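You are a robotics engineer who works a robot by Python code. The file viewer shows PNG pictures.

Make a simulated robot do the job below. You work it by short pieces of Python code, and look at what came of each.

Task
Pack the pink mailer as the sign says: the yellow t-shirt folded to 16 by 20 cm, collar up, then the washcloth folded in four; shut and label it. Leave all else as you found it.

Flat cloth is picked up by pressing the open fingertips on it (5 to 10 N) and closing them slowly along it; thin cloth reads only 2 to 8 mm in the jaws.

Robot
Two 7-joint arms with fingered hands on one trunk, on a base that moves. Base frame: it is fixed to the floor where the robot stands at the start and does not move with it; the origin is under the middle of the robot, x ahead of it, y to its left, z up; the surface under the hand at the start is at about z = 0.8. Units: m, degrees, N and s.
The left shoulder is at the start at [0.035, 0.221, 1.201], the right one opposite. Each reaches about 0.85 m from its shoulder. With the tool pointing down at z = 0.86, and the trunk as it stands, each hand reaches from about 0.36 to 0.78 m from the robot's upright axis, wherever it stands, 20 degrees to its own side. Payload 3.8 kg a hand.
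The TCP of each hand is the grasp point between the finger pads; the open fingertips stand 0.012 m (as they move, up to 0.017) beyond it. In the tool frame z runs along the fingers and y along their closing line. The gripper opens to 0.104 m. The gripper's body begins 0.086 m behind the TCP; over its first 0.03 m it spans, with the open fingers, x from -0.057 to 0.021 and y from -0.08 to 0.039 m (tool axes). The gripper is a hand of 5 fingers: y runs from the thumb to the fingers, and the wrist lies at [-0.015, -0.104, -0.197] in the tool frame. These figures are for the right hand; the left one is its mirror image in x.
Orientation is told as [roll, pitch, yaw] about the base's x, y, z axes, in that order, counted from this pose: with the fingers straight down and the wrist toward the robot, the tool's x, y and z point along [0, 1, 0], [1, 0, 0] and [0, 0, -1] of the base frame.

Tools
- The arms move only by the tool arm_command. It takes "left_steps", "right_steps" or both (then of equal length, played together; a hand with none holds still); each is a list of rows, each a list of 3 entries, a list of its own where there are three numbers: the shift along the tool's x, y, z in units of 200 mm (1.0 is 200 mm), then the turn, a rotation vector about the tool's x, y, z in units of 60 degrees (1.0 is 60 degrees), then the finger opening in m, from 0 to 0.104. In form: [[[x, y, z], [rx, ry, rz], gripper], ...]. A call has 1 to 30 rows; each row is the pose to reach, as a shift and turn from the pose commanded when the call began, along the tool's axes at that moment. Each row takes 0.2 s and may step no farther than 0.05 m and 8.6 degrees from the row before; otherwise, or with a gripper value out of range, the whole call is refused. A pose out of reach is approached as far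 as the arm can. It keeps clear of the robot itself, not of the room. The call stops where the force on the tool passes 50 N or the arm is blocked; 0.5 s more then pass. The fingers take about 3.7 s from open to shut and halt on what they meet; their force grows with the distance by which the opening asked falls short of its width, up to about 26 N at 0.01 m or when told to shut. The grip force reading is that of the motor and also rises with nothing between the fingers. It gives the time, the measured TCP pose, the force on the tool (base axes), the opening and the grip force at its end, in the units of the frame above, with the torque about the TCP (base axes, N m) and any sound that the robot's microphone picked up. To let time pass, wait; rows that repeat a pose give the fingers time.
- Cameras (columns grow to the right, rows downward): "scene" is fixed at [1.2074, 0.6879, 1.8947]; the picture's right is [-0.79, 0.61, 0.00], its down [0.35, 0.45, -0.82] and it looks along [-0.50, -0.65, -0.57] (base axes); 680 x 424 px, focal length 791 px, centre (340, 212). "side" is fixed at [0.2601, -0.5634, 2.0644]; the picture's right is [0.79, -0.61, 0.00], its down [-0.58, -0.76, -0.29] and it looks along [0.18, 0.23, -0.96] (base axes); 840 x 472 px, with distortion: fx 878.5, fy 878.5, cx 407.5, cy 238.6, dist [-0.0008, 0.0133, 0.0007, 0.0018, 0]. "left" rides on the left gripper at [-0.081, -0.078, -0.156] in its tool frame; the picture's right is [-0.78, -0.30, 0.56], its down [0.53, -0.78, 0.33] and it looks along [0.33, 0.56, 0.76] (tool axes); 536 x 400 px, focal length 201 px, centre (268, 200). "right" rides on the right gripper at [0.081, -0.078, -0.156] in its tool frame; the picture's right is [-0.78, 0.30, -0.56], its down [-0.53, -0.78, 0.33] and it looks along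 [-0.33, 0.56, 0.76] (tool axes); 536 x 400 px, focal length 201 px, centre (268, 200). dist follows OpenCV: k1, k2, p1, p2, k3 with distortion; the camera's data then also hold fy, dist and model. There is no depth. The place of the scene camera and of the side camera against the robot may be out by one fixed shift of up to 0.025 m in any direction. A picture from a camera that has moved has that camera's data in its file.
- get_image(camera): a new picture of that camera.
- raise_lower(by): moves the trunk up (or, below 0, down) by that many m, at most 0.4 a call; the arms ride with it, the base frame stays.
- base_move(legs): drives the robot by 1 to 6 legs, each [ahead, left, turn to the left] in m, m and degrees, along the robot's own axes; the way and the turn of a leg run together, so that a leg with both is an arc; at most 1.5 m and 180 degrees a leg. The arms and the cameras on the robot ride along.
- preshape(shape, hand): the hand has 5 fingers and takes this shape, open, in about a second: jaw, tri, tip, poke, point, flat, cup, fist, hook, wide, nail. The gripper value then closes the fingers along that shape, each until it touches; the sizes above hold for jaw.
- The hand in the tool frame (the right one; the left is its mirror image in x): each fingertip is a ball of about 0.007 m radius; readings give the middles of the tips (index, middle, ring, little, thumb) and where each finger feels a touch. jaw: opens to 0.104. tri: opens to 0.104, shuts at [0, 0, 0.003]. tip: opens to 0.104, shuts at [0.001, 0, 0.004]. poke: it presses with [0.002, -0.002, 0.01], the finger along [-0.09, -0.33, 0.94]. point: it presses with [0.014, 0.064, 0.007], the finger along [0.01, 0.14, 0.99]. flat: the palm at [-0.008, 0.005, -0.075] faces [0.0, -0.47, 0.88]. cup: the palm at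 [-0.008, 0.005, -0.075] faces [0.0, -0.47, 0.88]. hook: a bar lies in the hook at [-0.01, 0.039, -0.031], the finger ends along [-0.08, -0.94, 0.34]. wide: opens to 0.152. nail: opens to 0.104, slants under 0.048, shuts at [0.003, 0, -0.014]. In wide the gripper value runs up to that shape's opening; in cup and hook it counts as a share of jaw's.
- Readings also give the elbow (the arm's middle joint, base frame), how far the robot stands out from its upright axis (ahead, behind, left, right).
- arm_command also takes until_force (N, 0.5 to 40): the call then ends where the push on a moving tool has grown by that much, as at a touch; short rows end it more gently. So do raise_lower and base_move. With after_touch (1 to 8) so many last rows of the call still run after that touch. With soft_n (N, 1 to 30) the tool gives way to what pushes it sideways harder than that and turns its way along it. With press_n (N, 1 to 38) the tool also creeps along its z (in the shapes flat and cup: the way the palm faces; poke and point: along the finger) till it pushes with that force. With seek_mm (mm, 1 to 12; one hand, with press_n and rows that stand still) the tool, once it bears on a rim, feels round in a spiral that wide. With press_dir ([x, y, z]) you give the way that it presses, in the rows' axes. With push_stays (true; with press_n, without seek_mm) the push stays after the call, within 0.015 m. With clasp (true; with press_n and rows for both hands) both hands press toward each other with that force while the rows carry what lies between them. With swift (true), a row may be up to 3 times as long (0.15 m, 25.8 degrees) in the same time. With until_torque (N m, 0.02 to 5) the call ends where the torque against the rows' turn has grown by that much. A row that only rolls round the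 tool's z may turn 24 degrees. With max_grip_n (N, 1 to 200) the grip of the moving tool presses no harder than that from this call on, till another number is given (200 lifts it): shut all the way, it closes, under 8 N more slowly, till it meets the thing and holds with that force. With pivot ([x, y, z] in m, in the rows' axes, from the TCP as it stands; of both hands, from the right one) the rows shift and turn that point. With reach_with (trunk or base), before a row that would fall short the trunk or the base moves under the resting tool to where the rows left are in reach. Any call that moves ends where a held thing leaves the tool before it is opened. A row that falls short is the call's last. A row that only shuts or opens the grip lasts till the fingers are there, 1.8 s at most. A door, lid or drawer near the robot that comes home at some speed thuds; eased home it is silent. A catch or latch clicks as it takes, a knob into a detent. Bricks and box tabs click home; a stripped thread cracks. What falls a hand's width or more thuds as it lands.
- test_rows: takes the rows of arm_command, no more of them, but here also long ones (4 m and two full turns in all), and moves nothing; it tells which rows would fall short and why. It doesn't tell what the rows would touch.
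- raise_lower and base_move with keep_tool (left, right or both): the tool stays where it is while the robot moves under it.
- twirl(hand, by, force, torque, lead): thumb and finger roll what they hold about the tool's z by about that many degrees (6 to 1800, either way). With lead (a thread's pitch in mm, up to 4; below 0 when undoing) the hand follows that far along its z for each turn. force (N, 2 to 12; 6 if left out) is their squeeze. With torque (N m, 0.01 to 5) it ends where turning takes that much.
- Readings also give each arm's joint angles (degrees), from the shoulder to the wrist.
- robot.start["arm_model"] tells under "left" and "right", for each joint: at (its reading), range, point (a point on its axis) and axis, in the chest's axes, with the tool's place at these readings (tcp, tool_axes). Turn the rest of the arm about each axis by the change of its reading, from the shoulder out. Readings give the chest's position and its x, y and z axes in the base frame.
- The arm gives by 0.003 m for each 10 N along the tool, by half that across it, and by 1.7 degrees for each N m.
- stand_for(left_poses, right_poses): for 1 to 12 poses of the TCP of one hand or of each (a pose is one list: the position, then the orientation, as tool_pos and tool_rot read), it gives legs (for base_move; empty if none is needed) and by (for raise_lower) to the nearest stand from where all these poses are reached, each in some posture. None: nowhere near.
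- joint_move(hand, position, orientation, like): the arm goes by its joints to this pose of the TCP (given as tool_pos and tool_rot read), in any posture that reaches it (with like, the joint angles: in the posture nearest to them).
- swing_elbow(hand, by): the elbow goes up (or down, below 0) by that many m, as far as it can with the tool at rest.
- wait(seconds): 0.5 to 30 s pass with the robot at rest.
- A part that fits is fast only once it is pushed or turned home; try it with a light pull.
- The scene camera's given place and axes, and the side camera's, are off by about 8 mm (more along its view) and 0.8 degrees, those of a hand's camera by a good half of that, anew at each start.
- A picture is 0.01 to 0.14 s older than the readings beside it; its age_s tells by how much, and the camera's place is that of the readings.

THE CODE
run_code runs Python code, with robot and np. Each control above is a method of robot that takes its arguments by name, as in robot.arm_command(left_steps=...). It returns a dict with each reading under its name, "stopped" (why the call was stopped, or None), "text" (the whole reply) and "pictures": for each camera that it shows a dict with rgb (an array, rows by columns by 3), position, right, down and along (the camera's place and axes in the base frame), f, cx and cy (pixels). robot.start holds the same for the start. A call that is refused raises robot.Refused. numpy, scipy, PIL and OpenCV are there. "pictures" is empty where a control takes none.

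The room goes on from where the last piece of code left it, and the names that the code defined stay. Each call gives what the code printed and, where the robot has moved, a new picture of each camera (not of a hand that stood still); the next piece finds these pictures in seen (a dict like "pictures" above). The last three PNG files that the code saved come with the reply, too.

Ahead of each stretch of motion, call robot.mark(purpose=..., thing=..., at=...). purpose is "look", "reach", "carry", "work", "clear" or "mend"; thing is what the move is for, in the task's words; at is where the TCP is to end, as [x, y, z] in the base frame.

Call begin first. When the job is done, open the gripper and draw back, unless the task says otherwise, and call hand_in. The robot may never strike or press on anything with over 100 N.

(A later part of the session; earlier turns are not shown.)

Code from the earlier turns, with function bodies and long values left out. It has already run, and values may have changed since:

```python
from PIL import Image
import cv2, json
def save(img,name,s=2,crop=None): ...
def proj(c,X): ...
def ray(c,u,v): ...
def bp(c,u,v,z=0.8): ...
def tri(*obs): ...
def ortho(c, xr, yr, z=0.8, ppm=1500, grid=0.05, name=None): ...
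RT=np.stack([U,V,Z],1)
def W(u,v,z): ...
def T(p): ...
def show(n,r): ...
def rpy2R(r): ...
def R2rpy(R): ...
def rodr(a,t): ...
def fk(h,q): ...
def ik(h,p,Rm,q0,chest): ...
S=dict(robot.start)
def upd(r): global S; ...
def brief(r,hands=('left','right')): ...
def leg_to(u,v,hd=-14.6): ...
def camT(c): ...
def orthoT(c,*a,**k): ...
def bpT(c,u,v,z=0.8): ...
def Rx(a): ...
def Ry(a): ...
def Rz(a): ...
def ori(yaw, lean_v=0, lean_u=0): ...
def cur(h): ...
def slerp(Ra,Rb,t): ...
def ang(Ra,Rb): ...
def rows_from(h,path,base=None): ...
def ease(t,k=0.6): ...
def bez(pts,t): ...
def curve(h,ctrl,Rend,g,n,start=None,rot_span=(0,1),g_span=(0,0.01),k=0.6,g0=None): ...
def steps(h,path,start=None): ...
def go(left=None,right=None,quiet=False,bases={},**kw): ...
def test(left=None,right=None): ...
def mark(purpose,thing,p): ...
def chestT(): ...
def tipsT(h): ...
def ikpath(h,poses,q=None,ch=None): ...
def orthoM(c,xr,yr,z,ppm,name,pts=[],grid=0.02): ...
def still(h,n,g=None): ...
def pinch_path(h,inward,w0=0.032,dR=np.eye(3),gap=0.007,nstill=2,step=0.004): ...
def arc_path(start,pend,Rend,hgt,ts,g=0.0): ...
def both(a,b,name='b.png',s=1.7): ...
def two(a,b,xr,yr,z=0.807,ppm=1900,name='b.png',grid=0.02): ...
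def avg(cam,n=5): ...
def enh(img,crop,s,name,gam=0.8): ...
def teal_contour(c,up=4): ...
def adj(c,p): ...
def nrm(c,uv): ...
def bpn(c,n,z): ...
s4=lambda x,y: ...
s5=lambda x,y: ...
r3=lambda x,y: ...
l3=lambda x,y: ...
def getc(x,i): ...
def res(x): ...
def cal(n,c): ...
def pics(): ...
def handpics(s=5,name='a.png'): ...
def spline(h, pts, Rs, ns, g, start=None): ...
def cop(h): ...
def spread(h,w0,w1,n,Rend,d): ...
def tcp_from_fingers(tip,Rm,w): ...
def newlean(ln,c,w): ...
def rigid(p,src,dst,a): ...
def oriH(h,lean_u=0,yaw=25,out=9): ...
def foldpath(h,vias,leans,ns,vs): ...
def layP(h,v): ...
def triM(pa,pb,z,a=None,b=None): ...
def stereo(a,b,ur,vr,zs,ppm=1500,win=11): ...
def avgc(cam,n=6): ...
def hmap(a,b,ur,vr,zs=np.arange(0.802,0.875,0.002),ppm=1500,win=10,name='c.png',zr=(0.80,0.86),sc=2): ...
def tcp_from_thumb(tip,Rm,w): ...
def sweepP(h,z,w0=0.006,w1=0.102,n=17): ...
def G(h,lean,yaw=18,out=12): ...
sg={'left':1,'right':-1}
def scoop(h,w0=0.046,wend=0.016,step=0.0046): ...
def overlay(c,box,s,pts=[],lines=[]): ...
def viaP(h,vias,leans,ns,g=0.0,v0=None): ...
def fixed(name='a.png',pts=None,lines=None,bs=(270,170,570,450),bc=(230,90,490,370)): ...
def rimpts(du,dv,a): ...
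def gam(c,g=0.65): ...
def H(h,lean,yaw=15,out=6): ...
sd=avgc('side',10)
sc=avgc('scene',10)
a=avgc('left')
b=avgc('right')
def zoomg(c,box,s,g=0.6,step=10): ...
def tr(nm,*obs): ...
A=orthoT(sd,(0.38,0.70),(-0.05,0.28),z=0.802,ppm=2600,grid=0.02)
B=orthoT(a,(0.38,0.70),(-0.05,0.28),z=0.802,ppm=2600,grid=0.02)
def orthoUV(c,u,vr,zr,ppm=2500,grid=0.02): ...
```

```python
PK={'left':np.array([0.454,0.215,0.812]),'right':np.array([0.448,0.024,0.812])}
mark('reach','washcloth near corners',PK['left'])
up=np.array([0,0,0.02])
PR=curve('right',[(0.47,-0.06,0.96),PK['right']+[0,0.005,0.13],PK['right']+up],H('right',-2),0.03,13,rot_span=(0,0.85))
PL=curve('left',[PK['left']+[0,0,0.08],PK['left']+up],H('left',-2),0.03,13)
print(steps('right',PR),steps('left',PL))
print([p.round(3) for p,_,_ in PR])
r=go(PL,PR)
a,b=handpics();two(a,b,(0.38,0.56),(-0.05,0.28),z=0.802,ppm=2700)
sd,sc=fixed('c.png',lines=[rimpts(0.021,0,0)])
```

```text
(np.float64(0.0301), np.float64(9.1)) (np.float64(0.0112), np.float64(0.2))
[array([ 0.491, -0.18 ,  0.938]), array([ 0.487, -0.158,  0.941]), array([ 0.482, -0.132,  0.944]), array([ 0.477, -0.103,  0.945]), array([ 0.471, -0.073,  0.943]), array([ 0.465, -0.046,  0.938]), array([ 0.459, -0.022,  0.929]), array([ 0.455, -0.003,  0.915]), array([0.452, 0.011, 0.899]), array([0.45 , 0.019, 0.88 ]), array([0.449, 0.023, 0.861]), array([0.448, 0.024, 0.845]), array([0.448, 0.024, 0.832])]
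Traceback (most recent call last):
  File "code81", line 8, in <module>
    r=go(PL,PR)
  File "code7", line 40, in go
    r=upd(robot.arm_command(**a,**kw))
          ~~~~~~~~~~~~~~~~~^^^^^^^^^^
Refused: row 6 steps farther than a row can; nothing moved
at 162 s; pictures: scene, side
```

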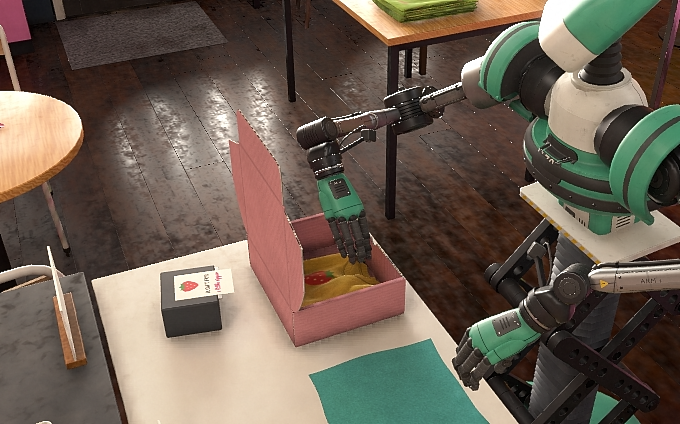

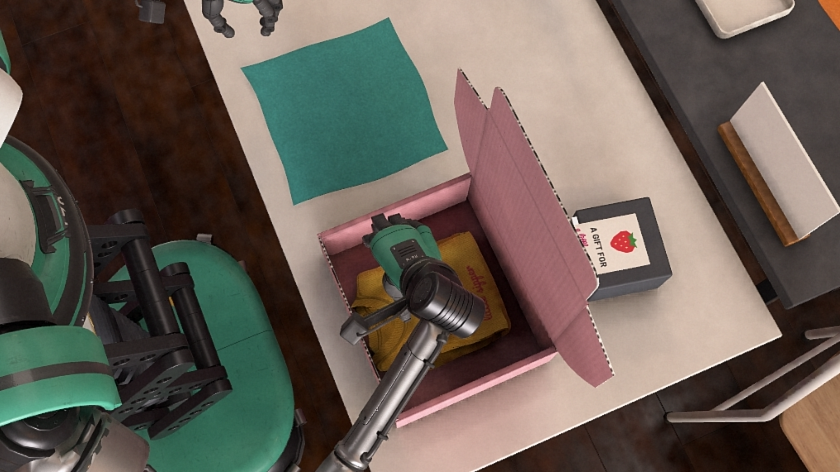

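```python
PR=curve('right',[(0.47,-0.06,0.96),PK['right']+[0,0.005,0.13],PK['right']+up],H('right',-2),0.03,13,rot_span=(0,0.95))
print(steps('right',PR))
r=go(PL,PR)
a,b=handpics();two(a,b,(0.38,0.56),(-0.05,0.28),z=0.802,ppm=2700)
sd,sc=fixed('c.png',lines=[rimpts(0.021,0,0)])
```

```text
(np.float64(0.0301), np.float64(8.2))
t 165.0 stopped: None
  left uvz [0.4535 0.2151 0.8319] rpyT [ -5.3  -3.5 -14.5] F [ 0.  -0.1  0.4] w 0.03 gf 0.0 q [0.8, 80.8, -28.3, 127.5, 35.2, -35.7, 48.3]
  right uvz [0.4483 0.0244 0.8321] rpyT [ 5.5 -3.6 14.6] F [-0.   0.1  0. ] w 0.0312 gf 0.1 q [27.2, 19.4, -60.6, 115.7, 1.2, -78.5, 53.4]
  | left joints allow a turn about the tool's z of: [10.0, -90.0]
  | right joints allow a turn about the tool's z of: [60.0, -230.0]
at 165 s; pictures: scene, right, left, side, a.png, b.png, c.png
```

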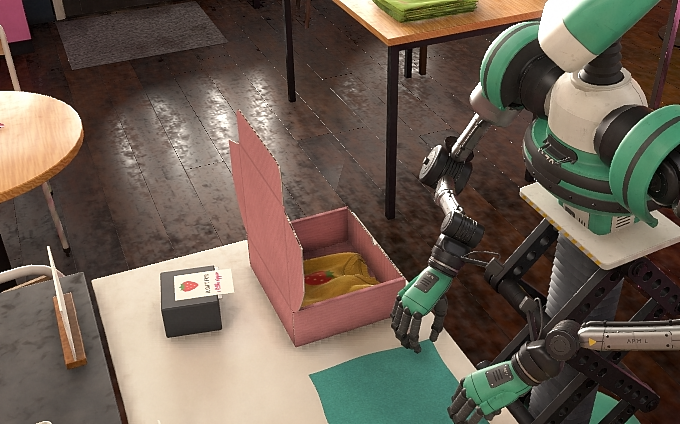

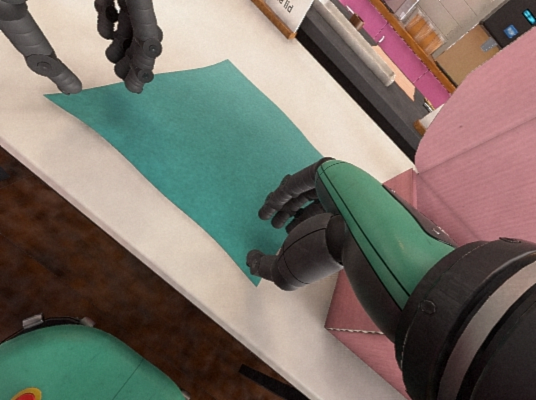

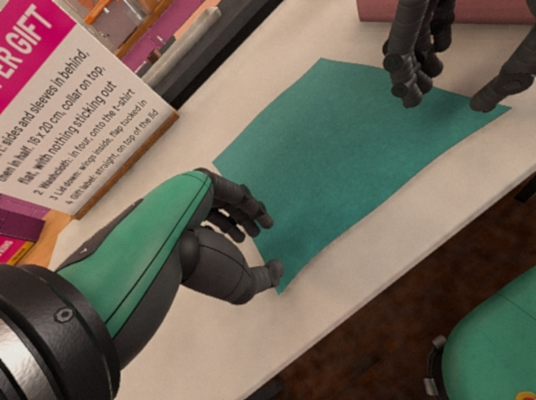

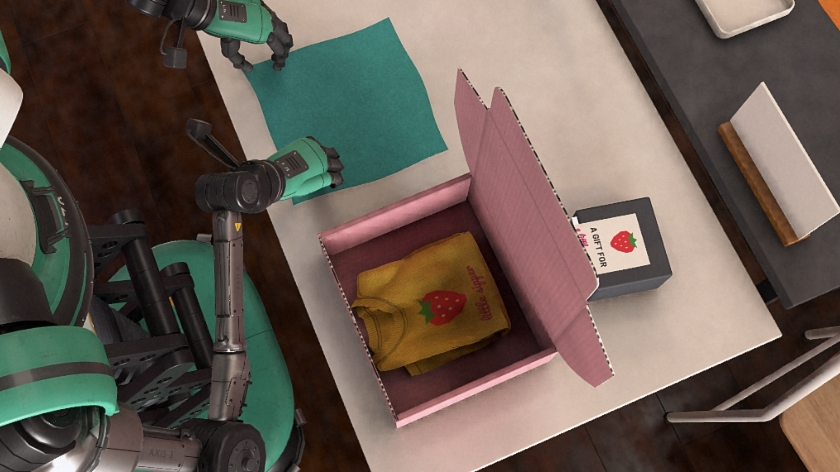

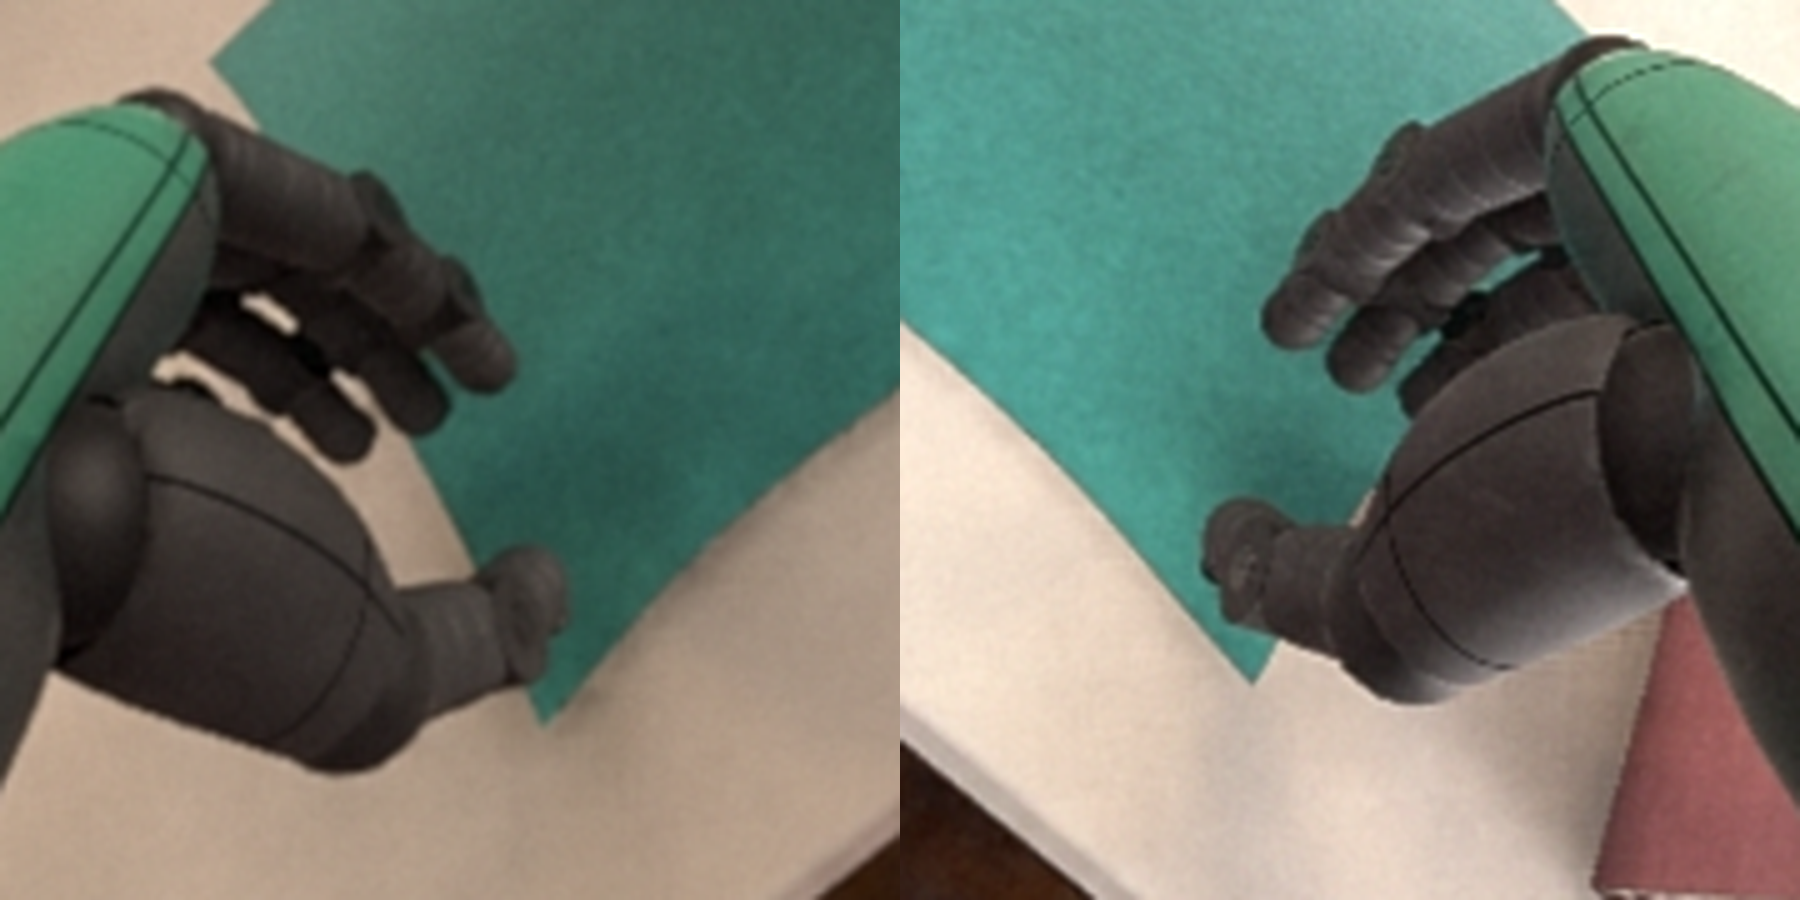

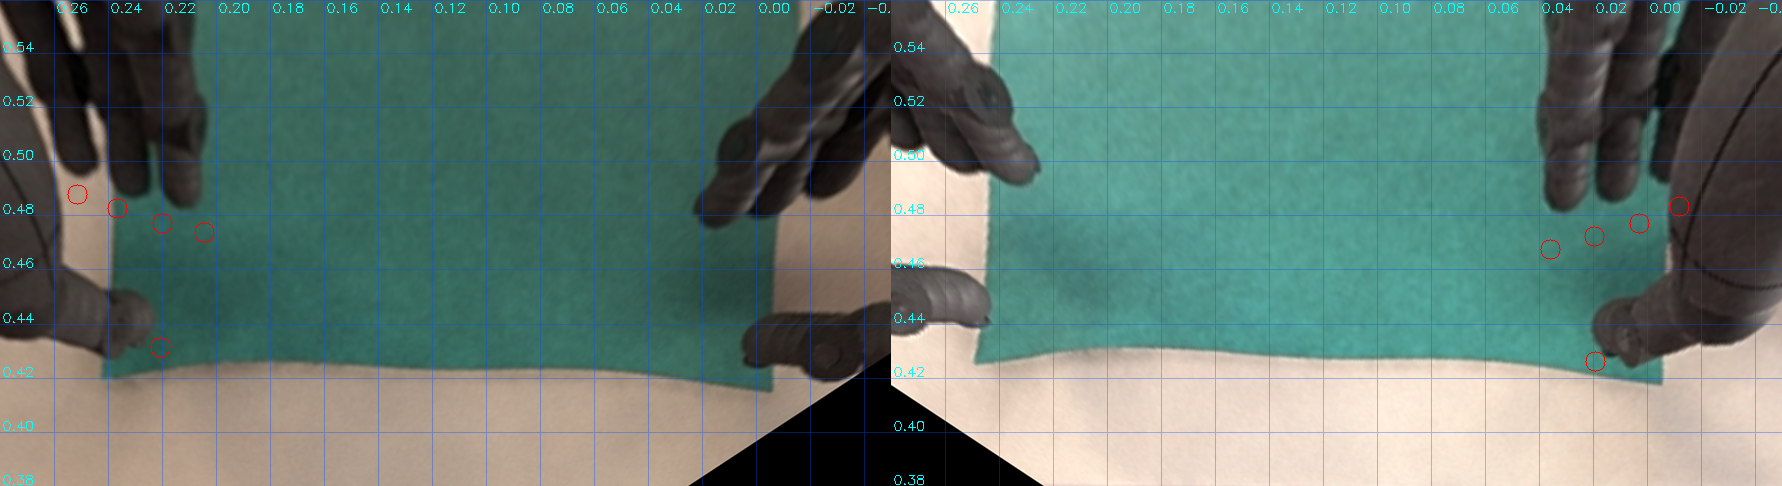

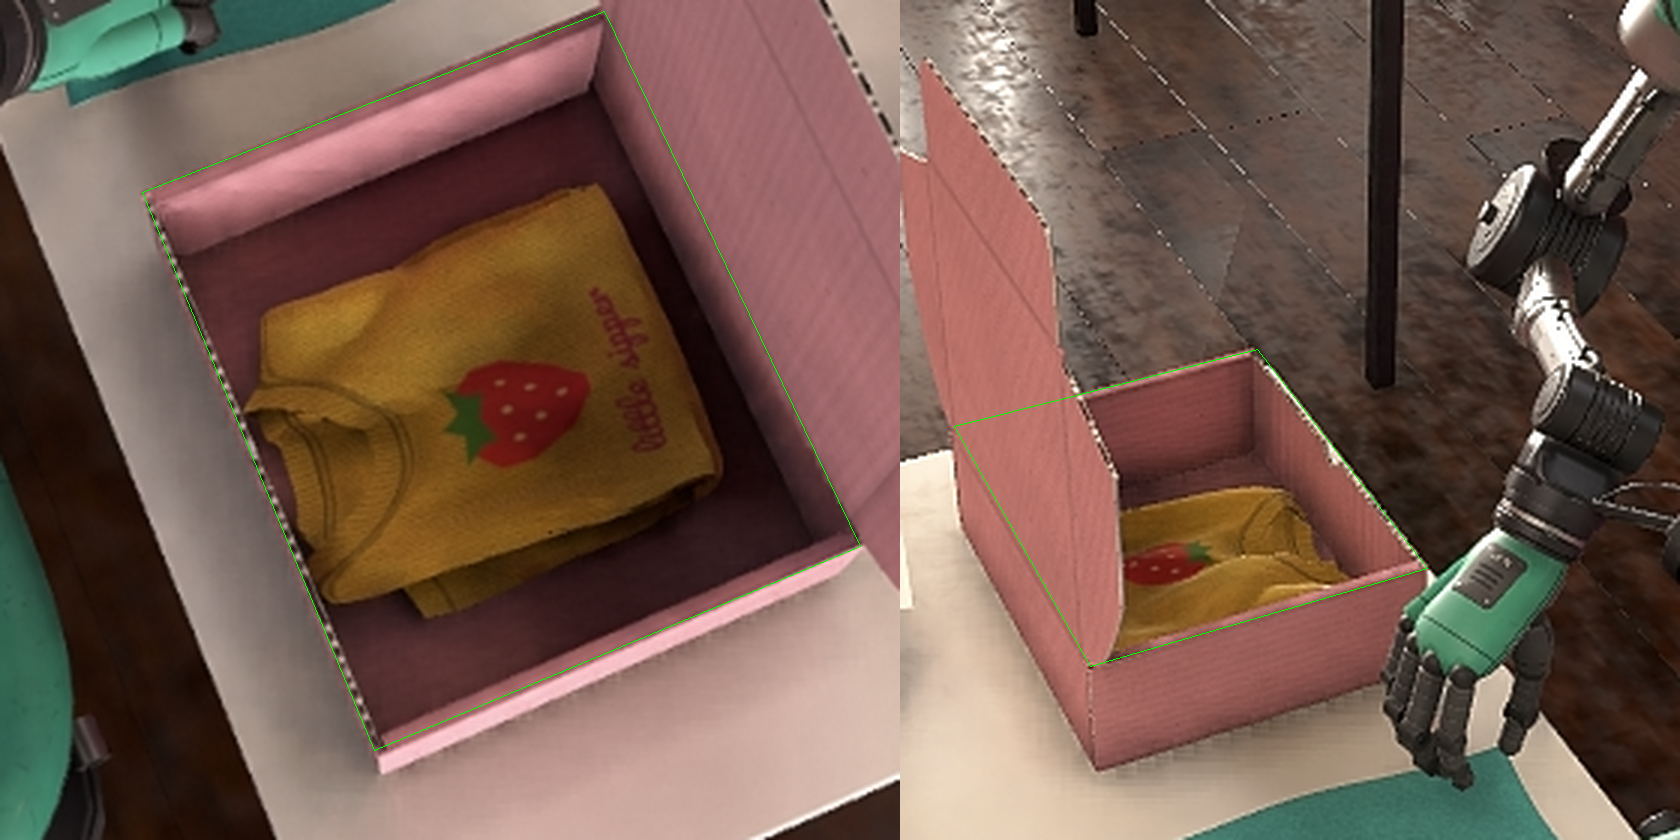

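```python
PK={'left':np.array([0.455,0.213,0.812]),'right':np.array([0.452,0.023,0.812])}
D={h:[(np.array([PK[h][0],PK[h][1],z]),H(h,-2),0.03) for z in(0.824,0.818,0.814,0.811,0.808)] for h in sg}
r=go(D['left'],D['right'],until_force=4,quiet=True)
r=go(still('left',2),still('right',2),press_n=7)
for h in sg: print(cop(h));print(tipsT(h).round(4))
a,b=handpics()
Image.fromarray(orthoT(gam(sd),(0.40,0.68),(-0.37,-0.08),z=0.825,ppm=3200,grid=0.02)).save('b.png')
```

```text
t 167.6 stopped: None
  left uvz [0.4553 0.2127 0.8142] rpyT [ -5.3  -3.4 -15.1] F [-0.5  0.4  7.1] w 0.0296 gf 0.1 q [1.5, 76.8, -30.0, 124.8, 34.3, -35.7, 45.1]
  right uvz [0.4515 0.024  0.8157] rpyT [ 5.2 -3.2 14.8] F [-0.7 -0.8  4. ] w 0.0312 gf 0.0 q [26.6, 19.3, -60.8, 112.9, 0.8, -76.1, 53.3]
  | left joints allow a turn about the tool's z of: [10.0, -90.0]
  | right joints allow a turn about the tool's z of: [70.0, -230.0]
[-0.021   0.0135]
[[0.4757 0.2018 0.8121]
 [0.4791 0.2174 0.8107]
 [0.4846 0.234  0.8125]
 [0.49   0.2486 0.824 ]
 [0.4334 0.2179 0.8102]]
[-0.0104  0.0102]
[[ 0.4708  0.0353  0.8145]
 [ 0.4755  0.0191  0.8121]
 [ 0.4804  0.0025  0.8138]
 [ 0.4868 -0.0122  0.8252]
 [ 0.4307  0.0189  0.8114]]
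at 168 s; pictures: scene, right, left, side, a.png, b.png
```

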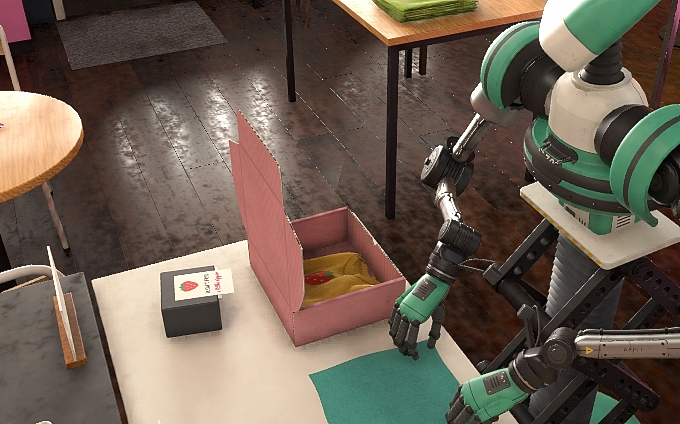

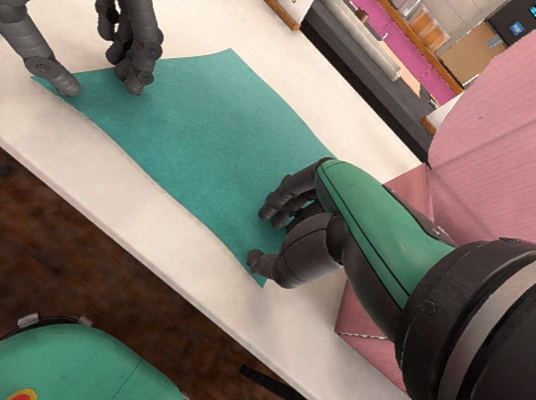

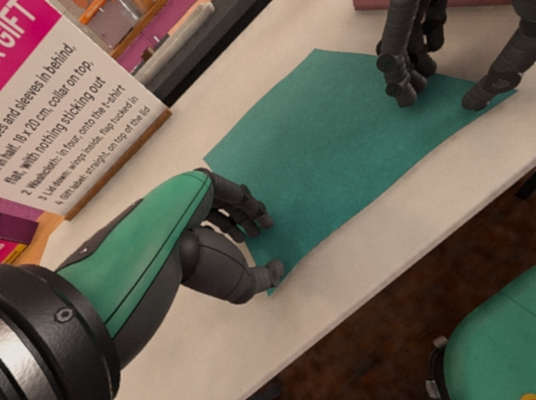

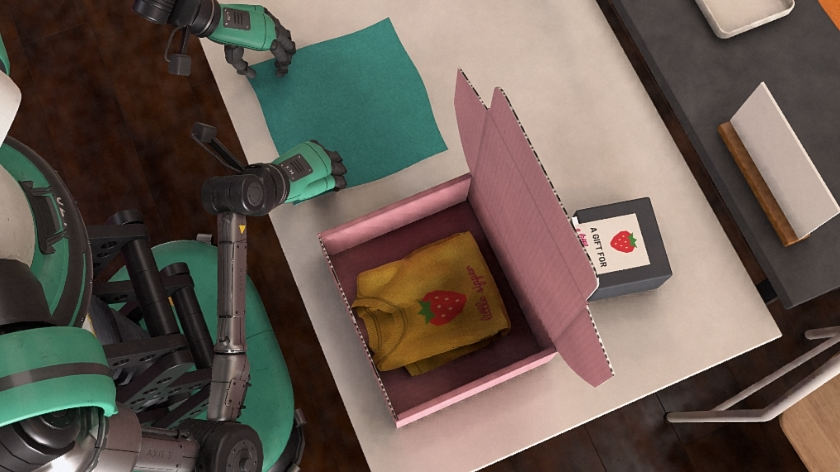

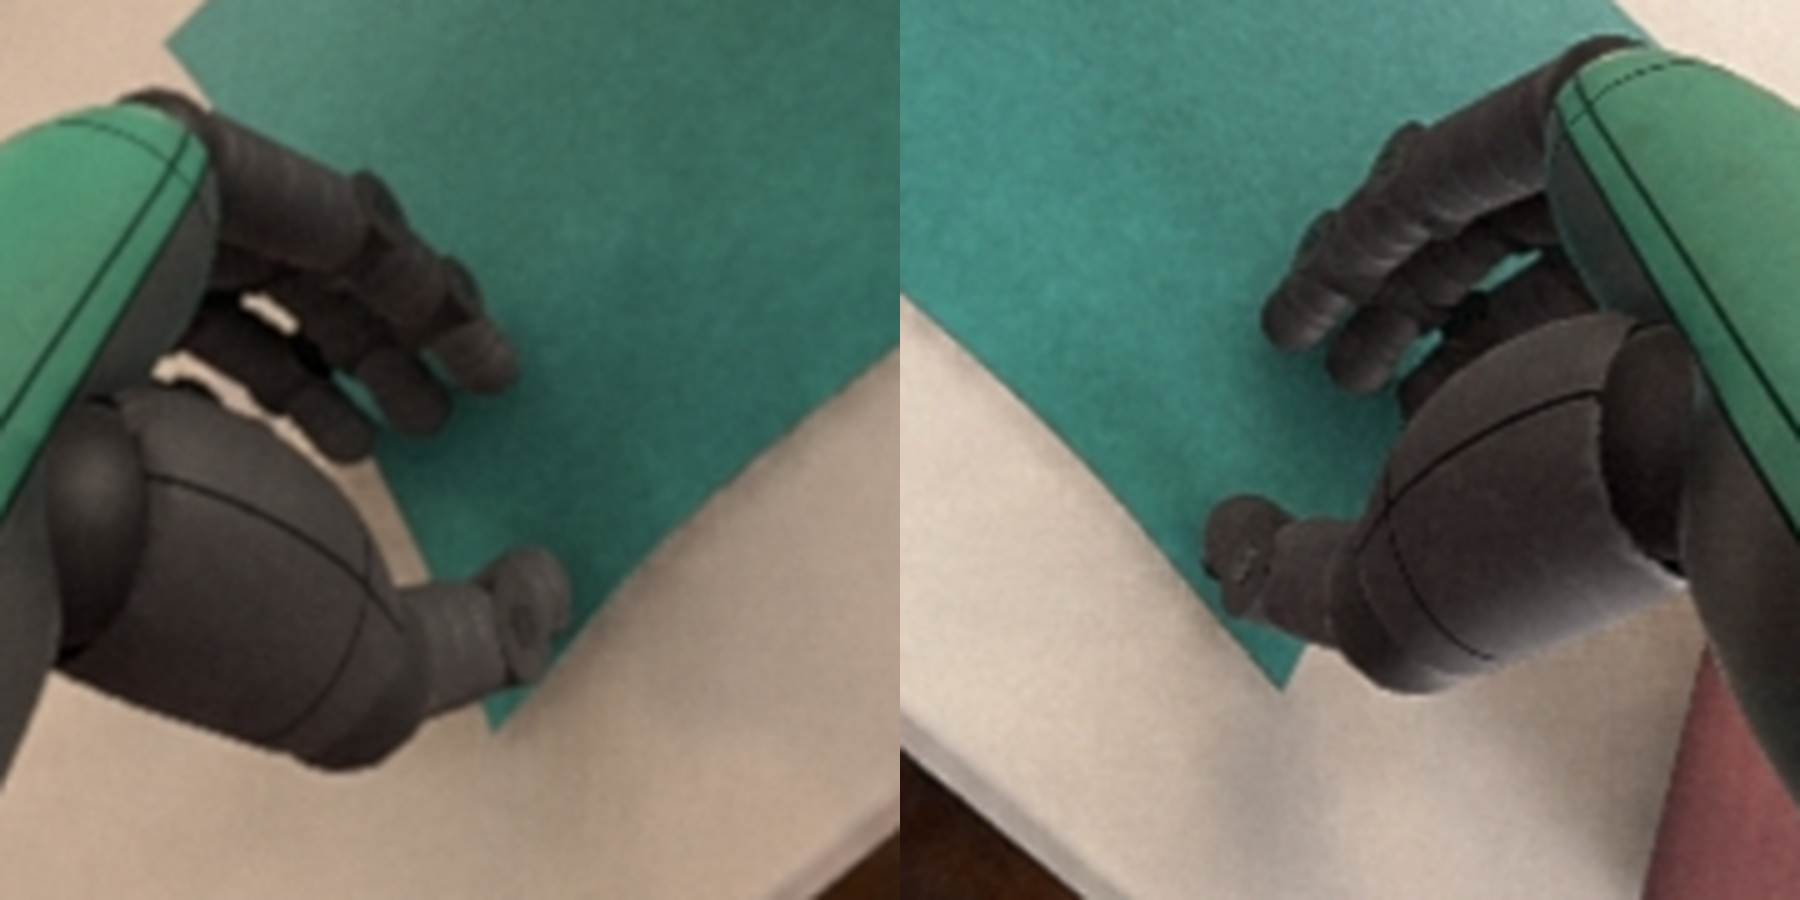

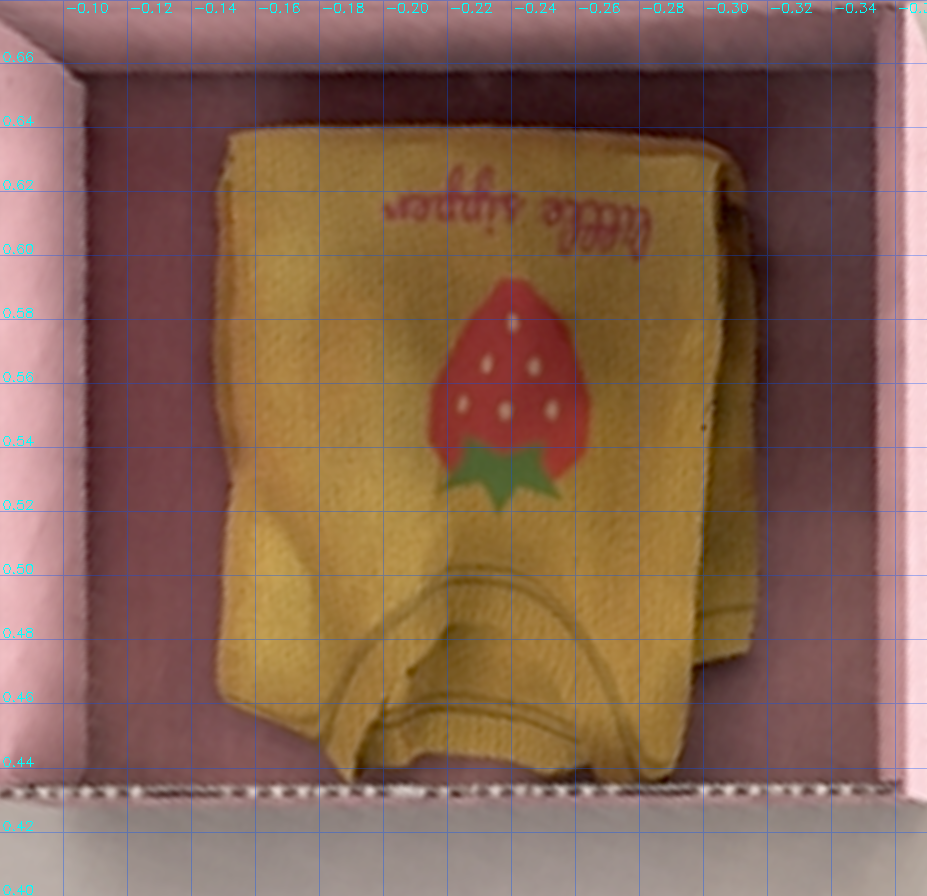

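```python
PL=pinch_path('left',[0.9,0,0],w0=0.03,dR=Ry(1.5));PR=pinch_path('right',[0.9,0,0],w0=0.03,dR=Ry(1.2))
mark('work','washcloth near corners',PL[-1][0])
PL=still('left',1)+PL;PR=still('right',1)+PR
r=go(PL,PR,press_n=7,max_grip_n=12)
for h in sg:
    t=tipsT(h);print(cop(h),np.linalg.norm(t[0]-t[4]),np.linalg.norm(t[1]-t[4]))
a,b=handpics()
```

```text
t 170.7 stopped: None
  left uvz [0.4661 0.2103 0.8117] rpyT [ -5.6  -2.3 -14.9] F [ 1.  -2.2  7.9] w 0.0129 gf 12.2 q [5.3, 73.4, -31.5, 122.4, 38.0, -38.5, 40.5]
  right uvz [0.4633 0.0251 0.8127] rpyT [ 5.6 -2.6 14.9] F [1.1 2.2 7. ] w 0.0076 gf 12.0 q [27.7, 18.4, -59.9, 110.4, 2.6, -75.0, 52.1]
  | left joints allow a turn about the tool's z of: [20.0, -90.0]
  | right joints allow a turn about the tool's z of: [70.0, -220.0]
[0.0073 0.0019] 0.015251885129386444 0.019153328692423165
[ 0.0143 -0.0096] 0.010689246933250256 0.015107613974417013
at 171 s; pictures: scene, right, left, side, a.png
```

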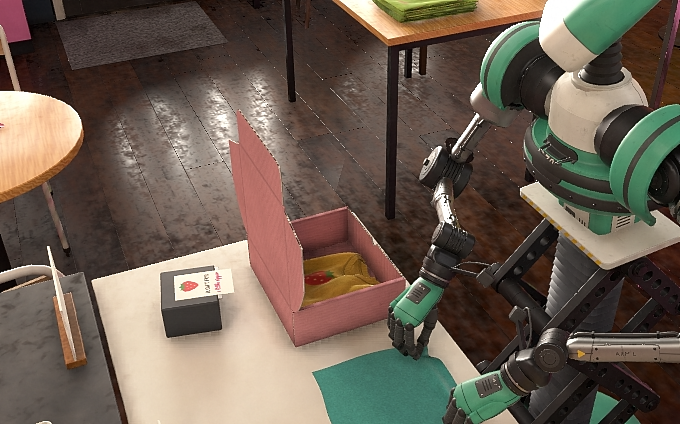

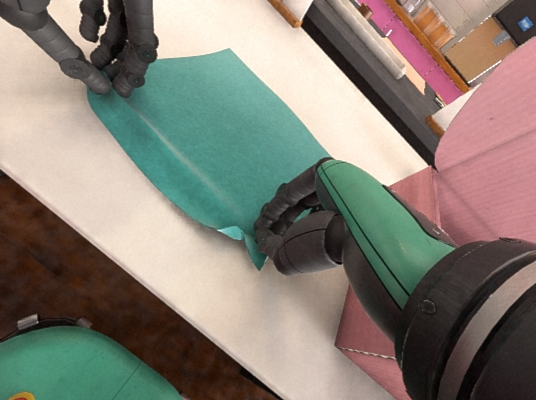

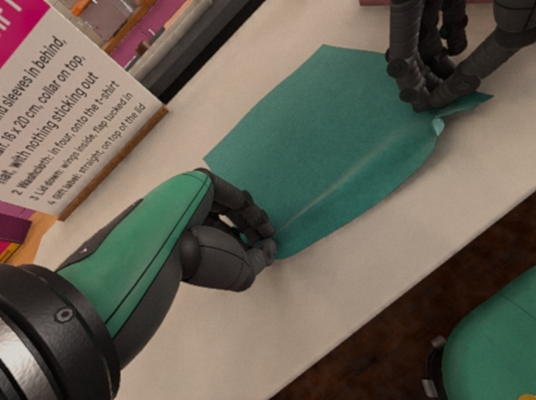

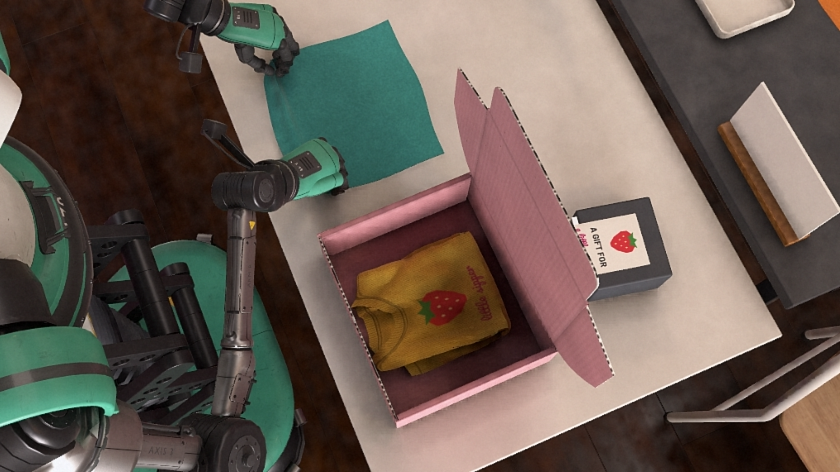

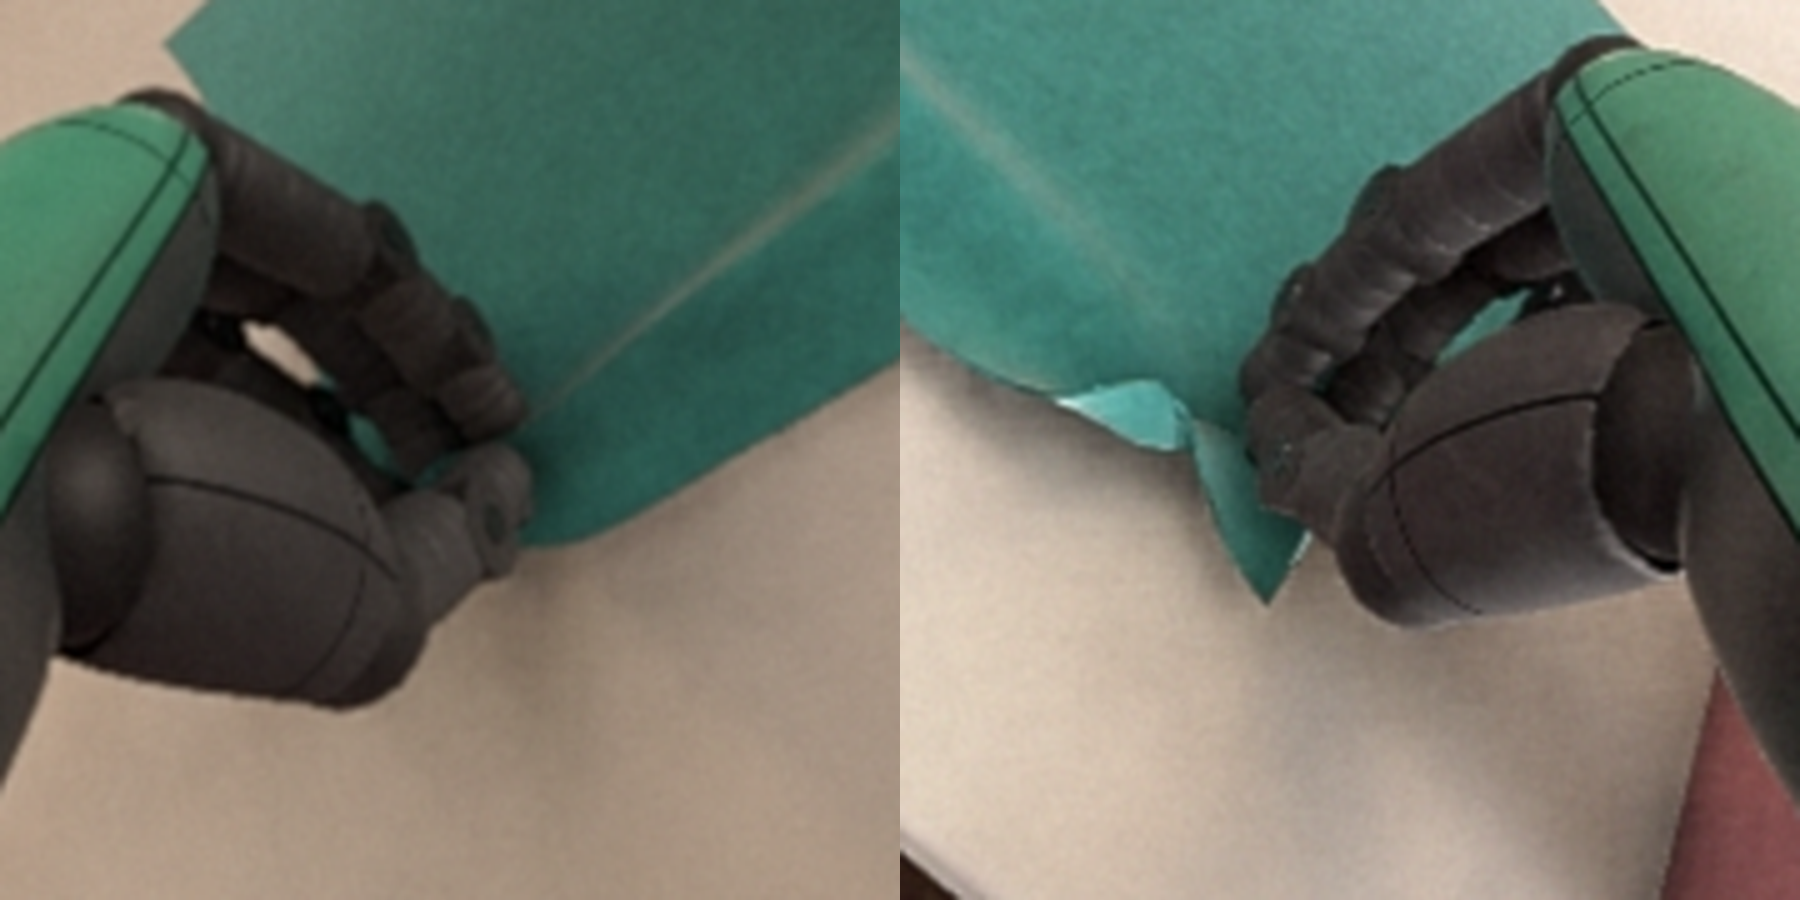

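```python
mark('work','washcloth first fold',(0.60,0.206,0.825))
P={h:spline(h,[cur(h)[0]+[0.004,0,0.022]],[H(h,0)],[3],0.0) for h in sg}
r=go(P['left'],P['right'])
for h in sg:
    t=tipsT(h);print(np.linalg.norm(t[0]-t[4]),np.linalg.norm(t[1]-t[4]))
a,b=handpics();two(a,b,(0.38,0.58),(-0.05,0.28),z=0.803,ppm=2700)
```

```text
t 171.8 stopped: stopped in row 3 (right hand): the held thing left the tool; the commanded pose is now the measured one
  left uvz [0.4702 0.2121 0.83  ] rpyT [ -6.   -1.2 -14.9] F [ 0.  -0.4  0.3] w 0.0091 gf 11.9 q [7.7, 75.0, -30.8, 123.5, 43.2, -40.8, 38.7]
  right uvz [0.4665 0.024  0.8302] rpyT [ 5.9 -1.2 14.8] F [-0.  -0.2  0.1] w 0.0023 gf 0.1 q [29.1, 17.8, -58.2, 111.8, 5.7, -78.4, 50.7]
  | left joints allow a turn about the tool's z of: [200.0, -130.0]
  | right joints allow a turn about the tool's z of: [60.0, -220.0]
  | stopped in row 3 (right hand): the held thing left the tool; the commanded pose is now the measured one
0.014216539663363954 0.018374438766939234
0.012267436570041819 0.013591541487263319
at 172 s; pictures: scene, right, left, side, a.png, b.png
```

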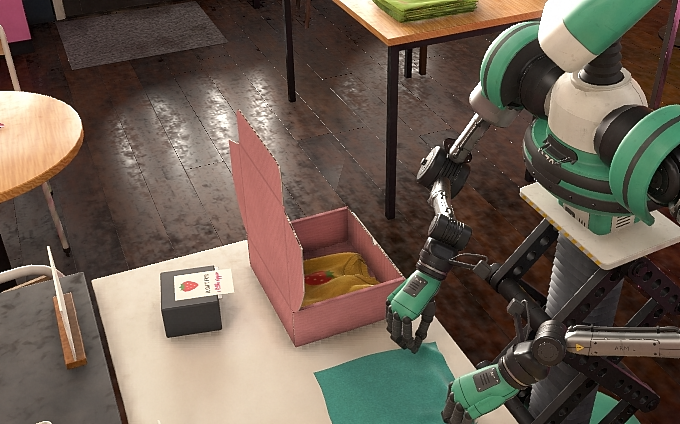

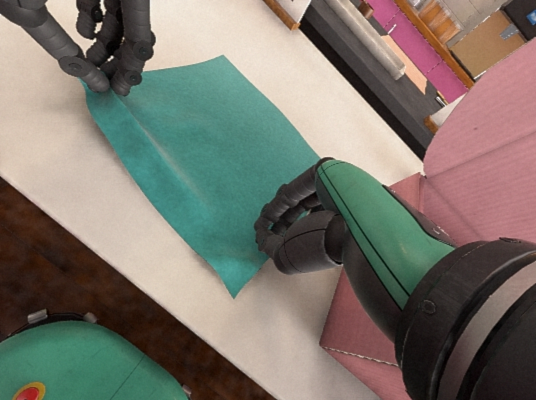

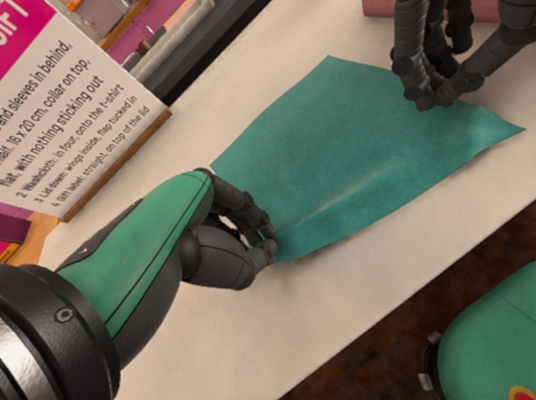

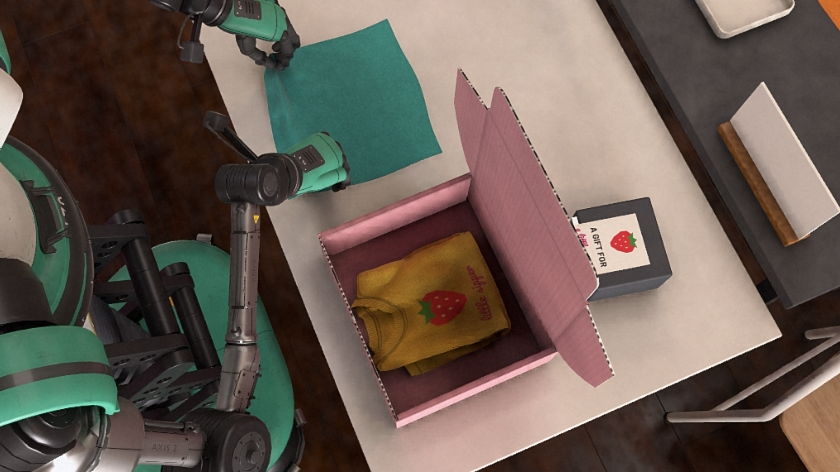

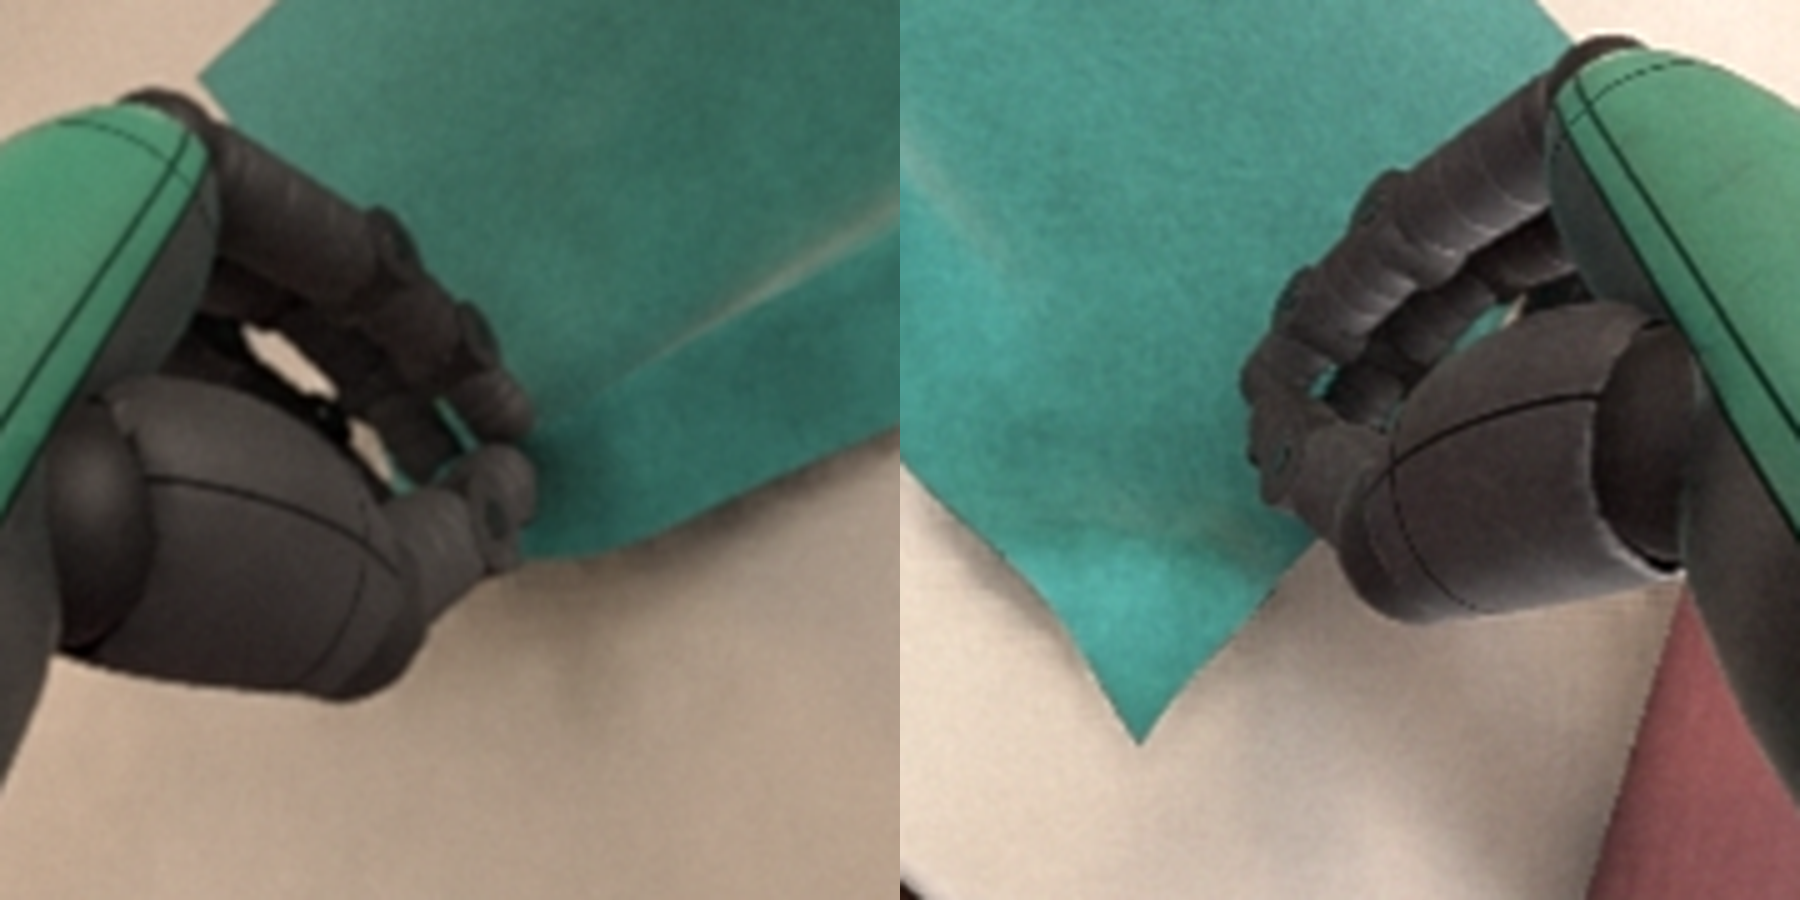

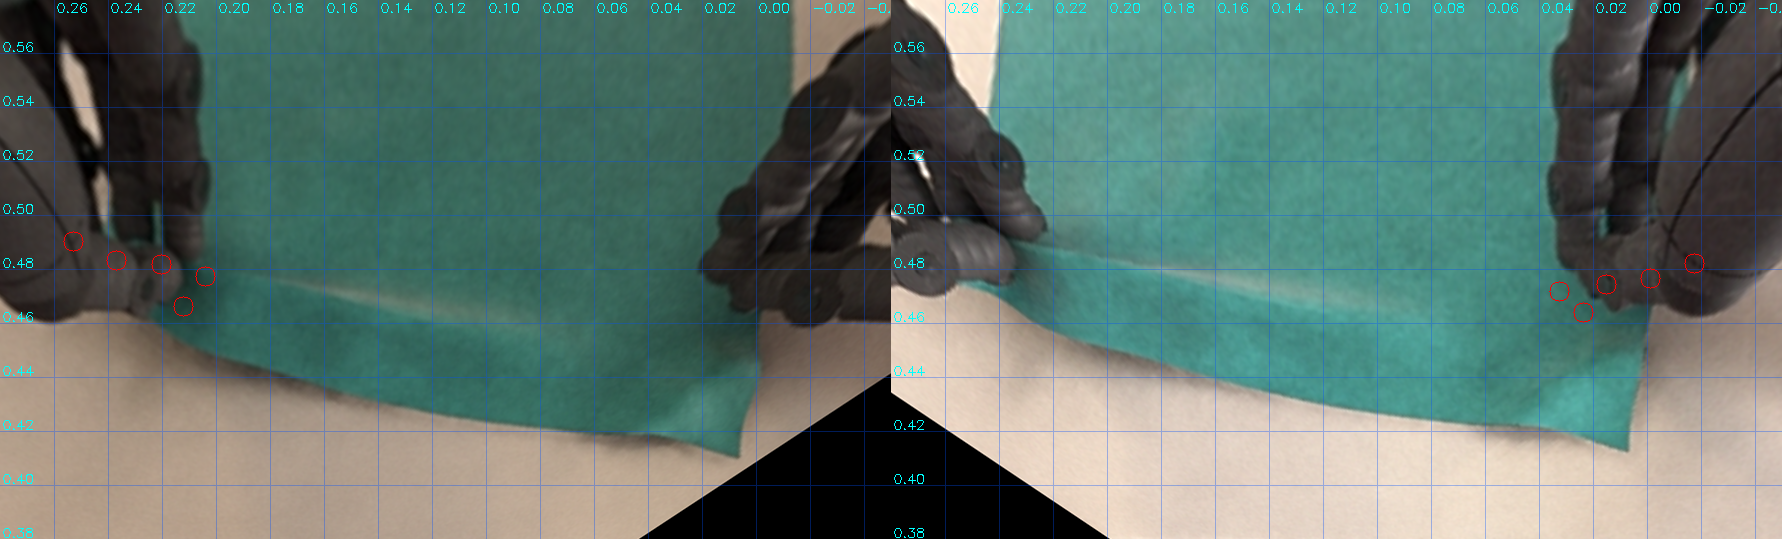

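```python
mark('mend','washcloth near right corner',(0.456,0.031,0.813))
Rr=H('right',-3)
P=curve('right',[(0.456,0.031,0.826)],Rr,0.04,3)
P+=[(P[-1][0],Rr,0.04)]
r=go(None,P,quiet=True)
print(S['right_gripper_width'])
D=[(np.array([0.456,0.031,z]),Rr,0.04) for z in(0.820,0.816,0.813,0.810,0.807)]
r=go(None,D,until_force=4,quiet=True)
r=go(None,still('right',3),press_n=8)
print(cop('right'));print(tipsT('right').round(4))
a,b=handpics()
```

```text
0.0391
t 175.4 stopped: None
  left uvz [0.4695 0.2117 0.8299] rpyT [ -6.   -1.2 -14.9] F [-0.1 -0.1  0.4] w 0.0087 gf 12.2 q [7.7, 75.0, -30.8, 123.5, 43.2, -40.8, 38.6]
  right uvz [0.4556 0.0316 0.8167] rpyT [ 5.  -4.3 14.4] F [-0.6 -0.7  9. ] w 0.0391 gf 0.0 q [26.6, 17.6, -61.0, 111.8, -1.1, -75.9, 53.4]
  | right joints allow a turn about the tool's z of: [60.0, -230.0]
[-0.0258 -0.0113]
[[ 0.4811  0.0439  0.8155]
 [ 0.4841  0.0276  0.8138]
 [ 0.4889  0.0118  0.8156]
 [ 0.4934 -0.0027  0.8274]
 [ 0.428   0.0251  0.8122]]
at 175 s; pictures: scene, right, side, a.png
```

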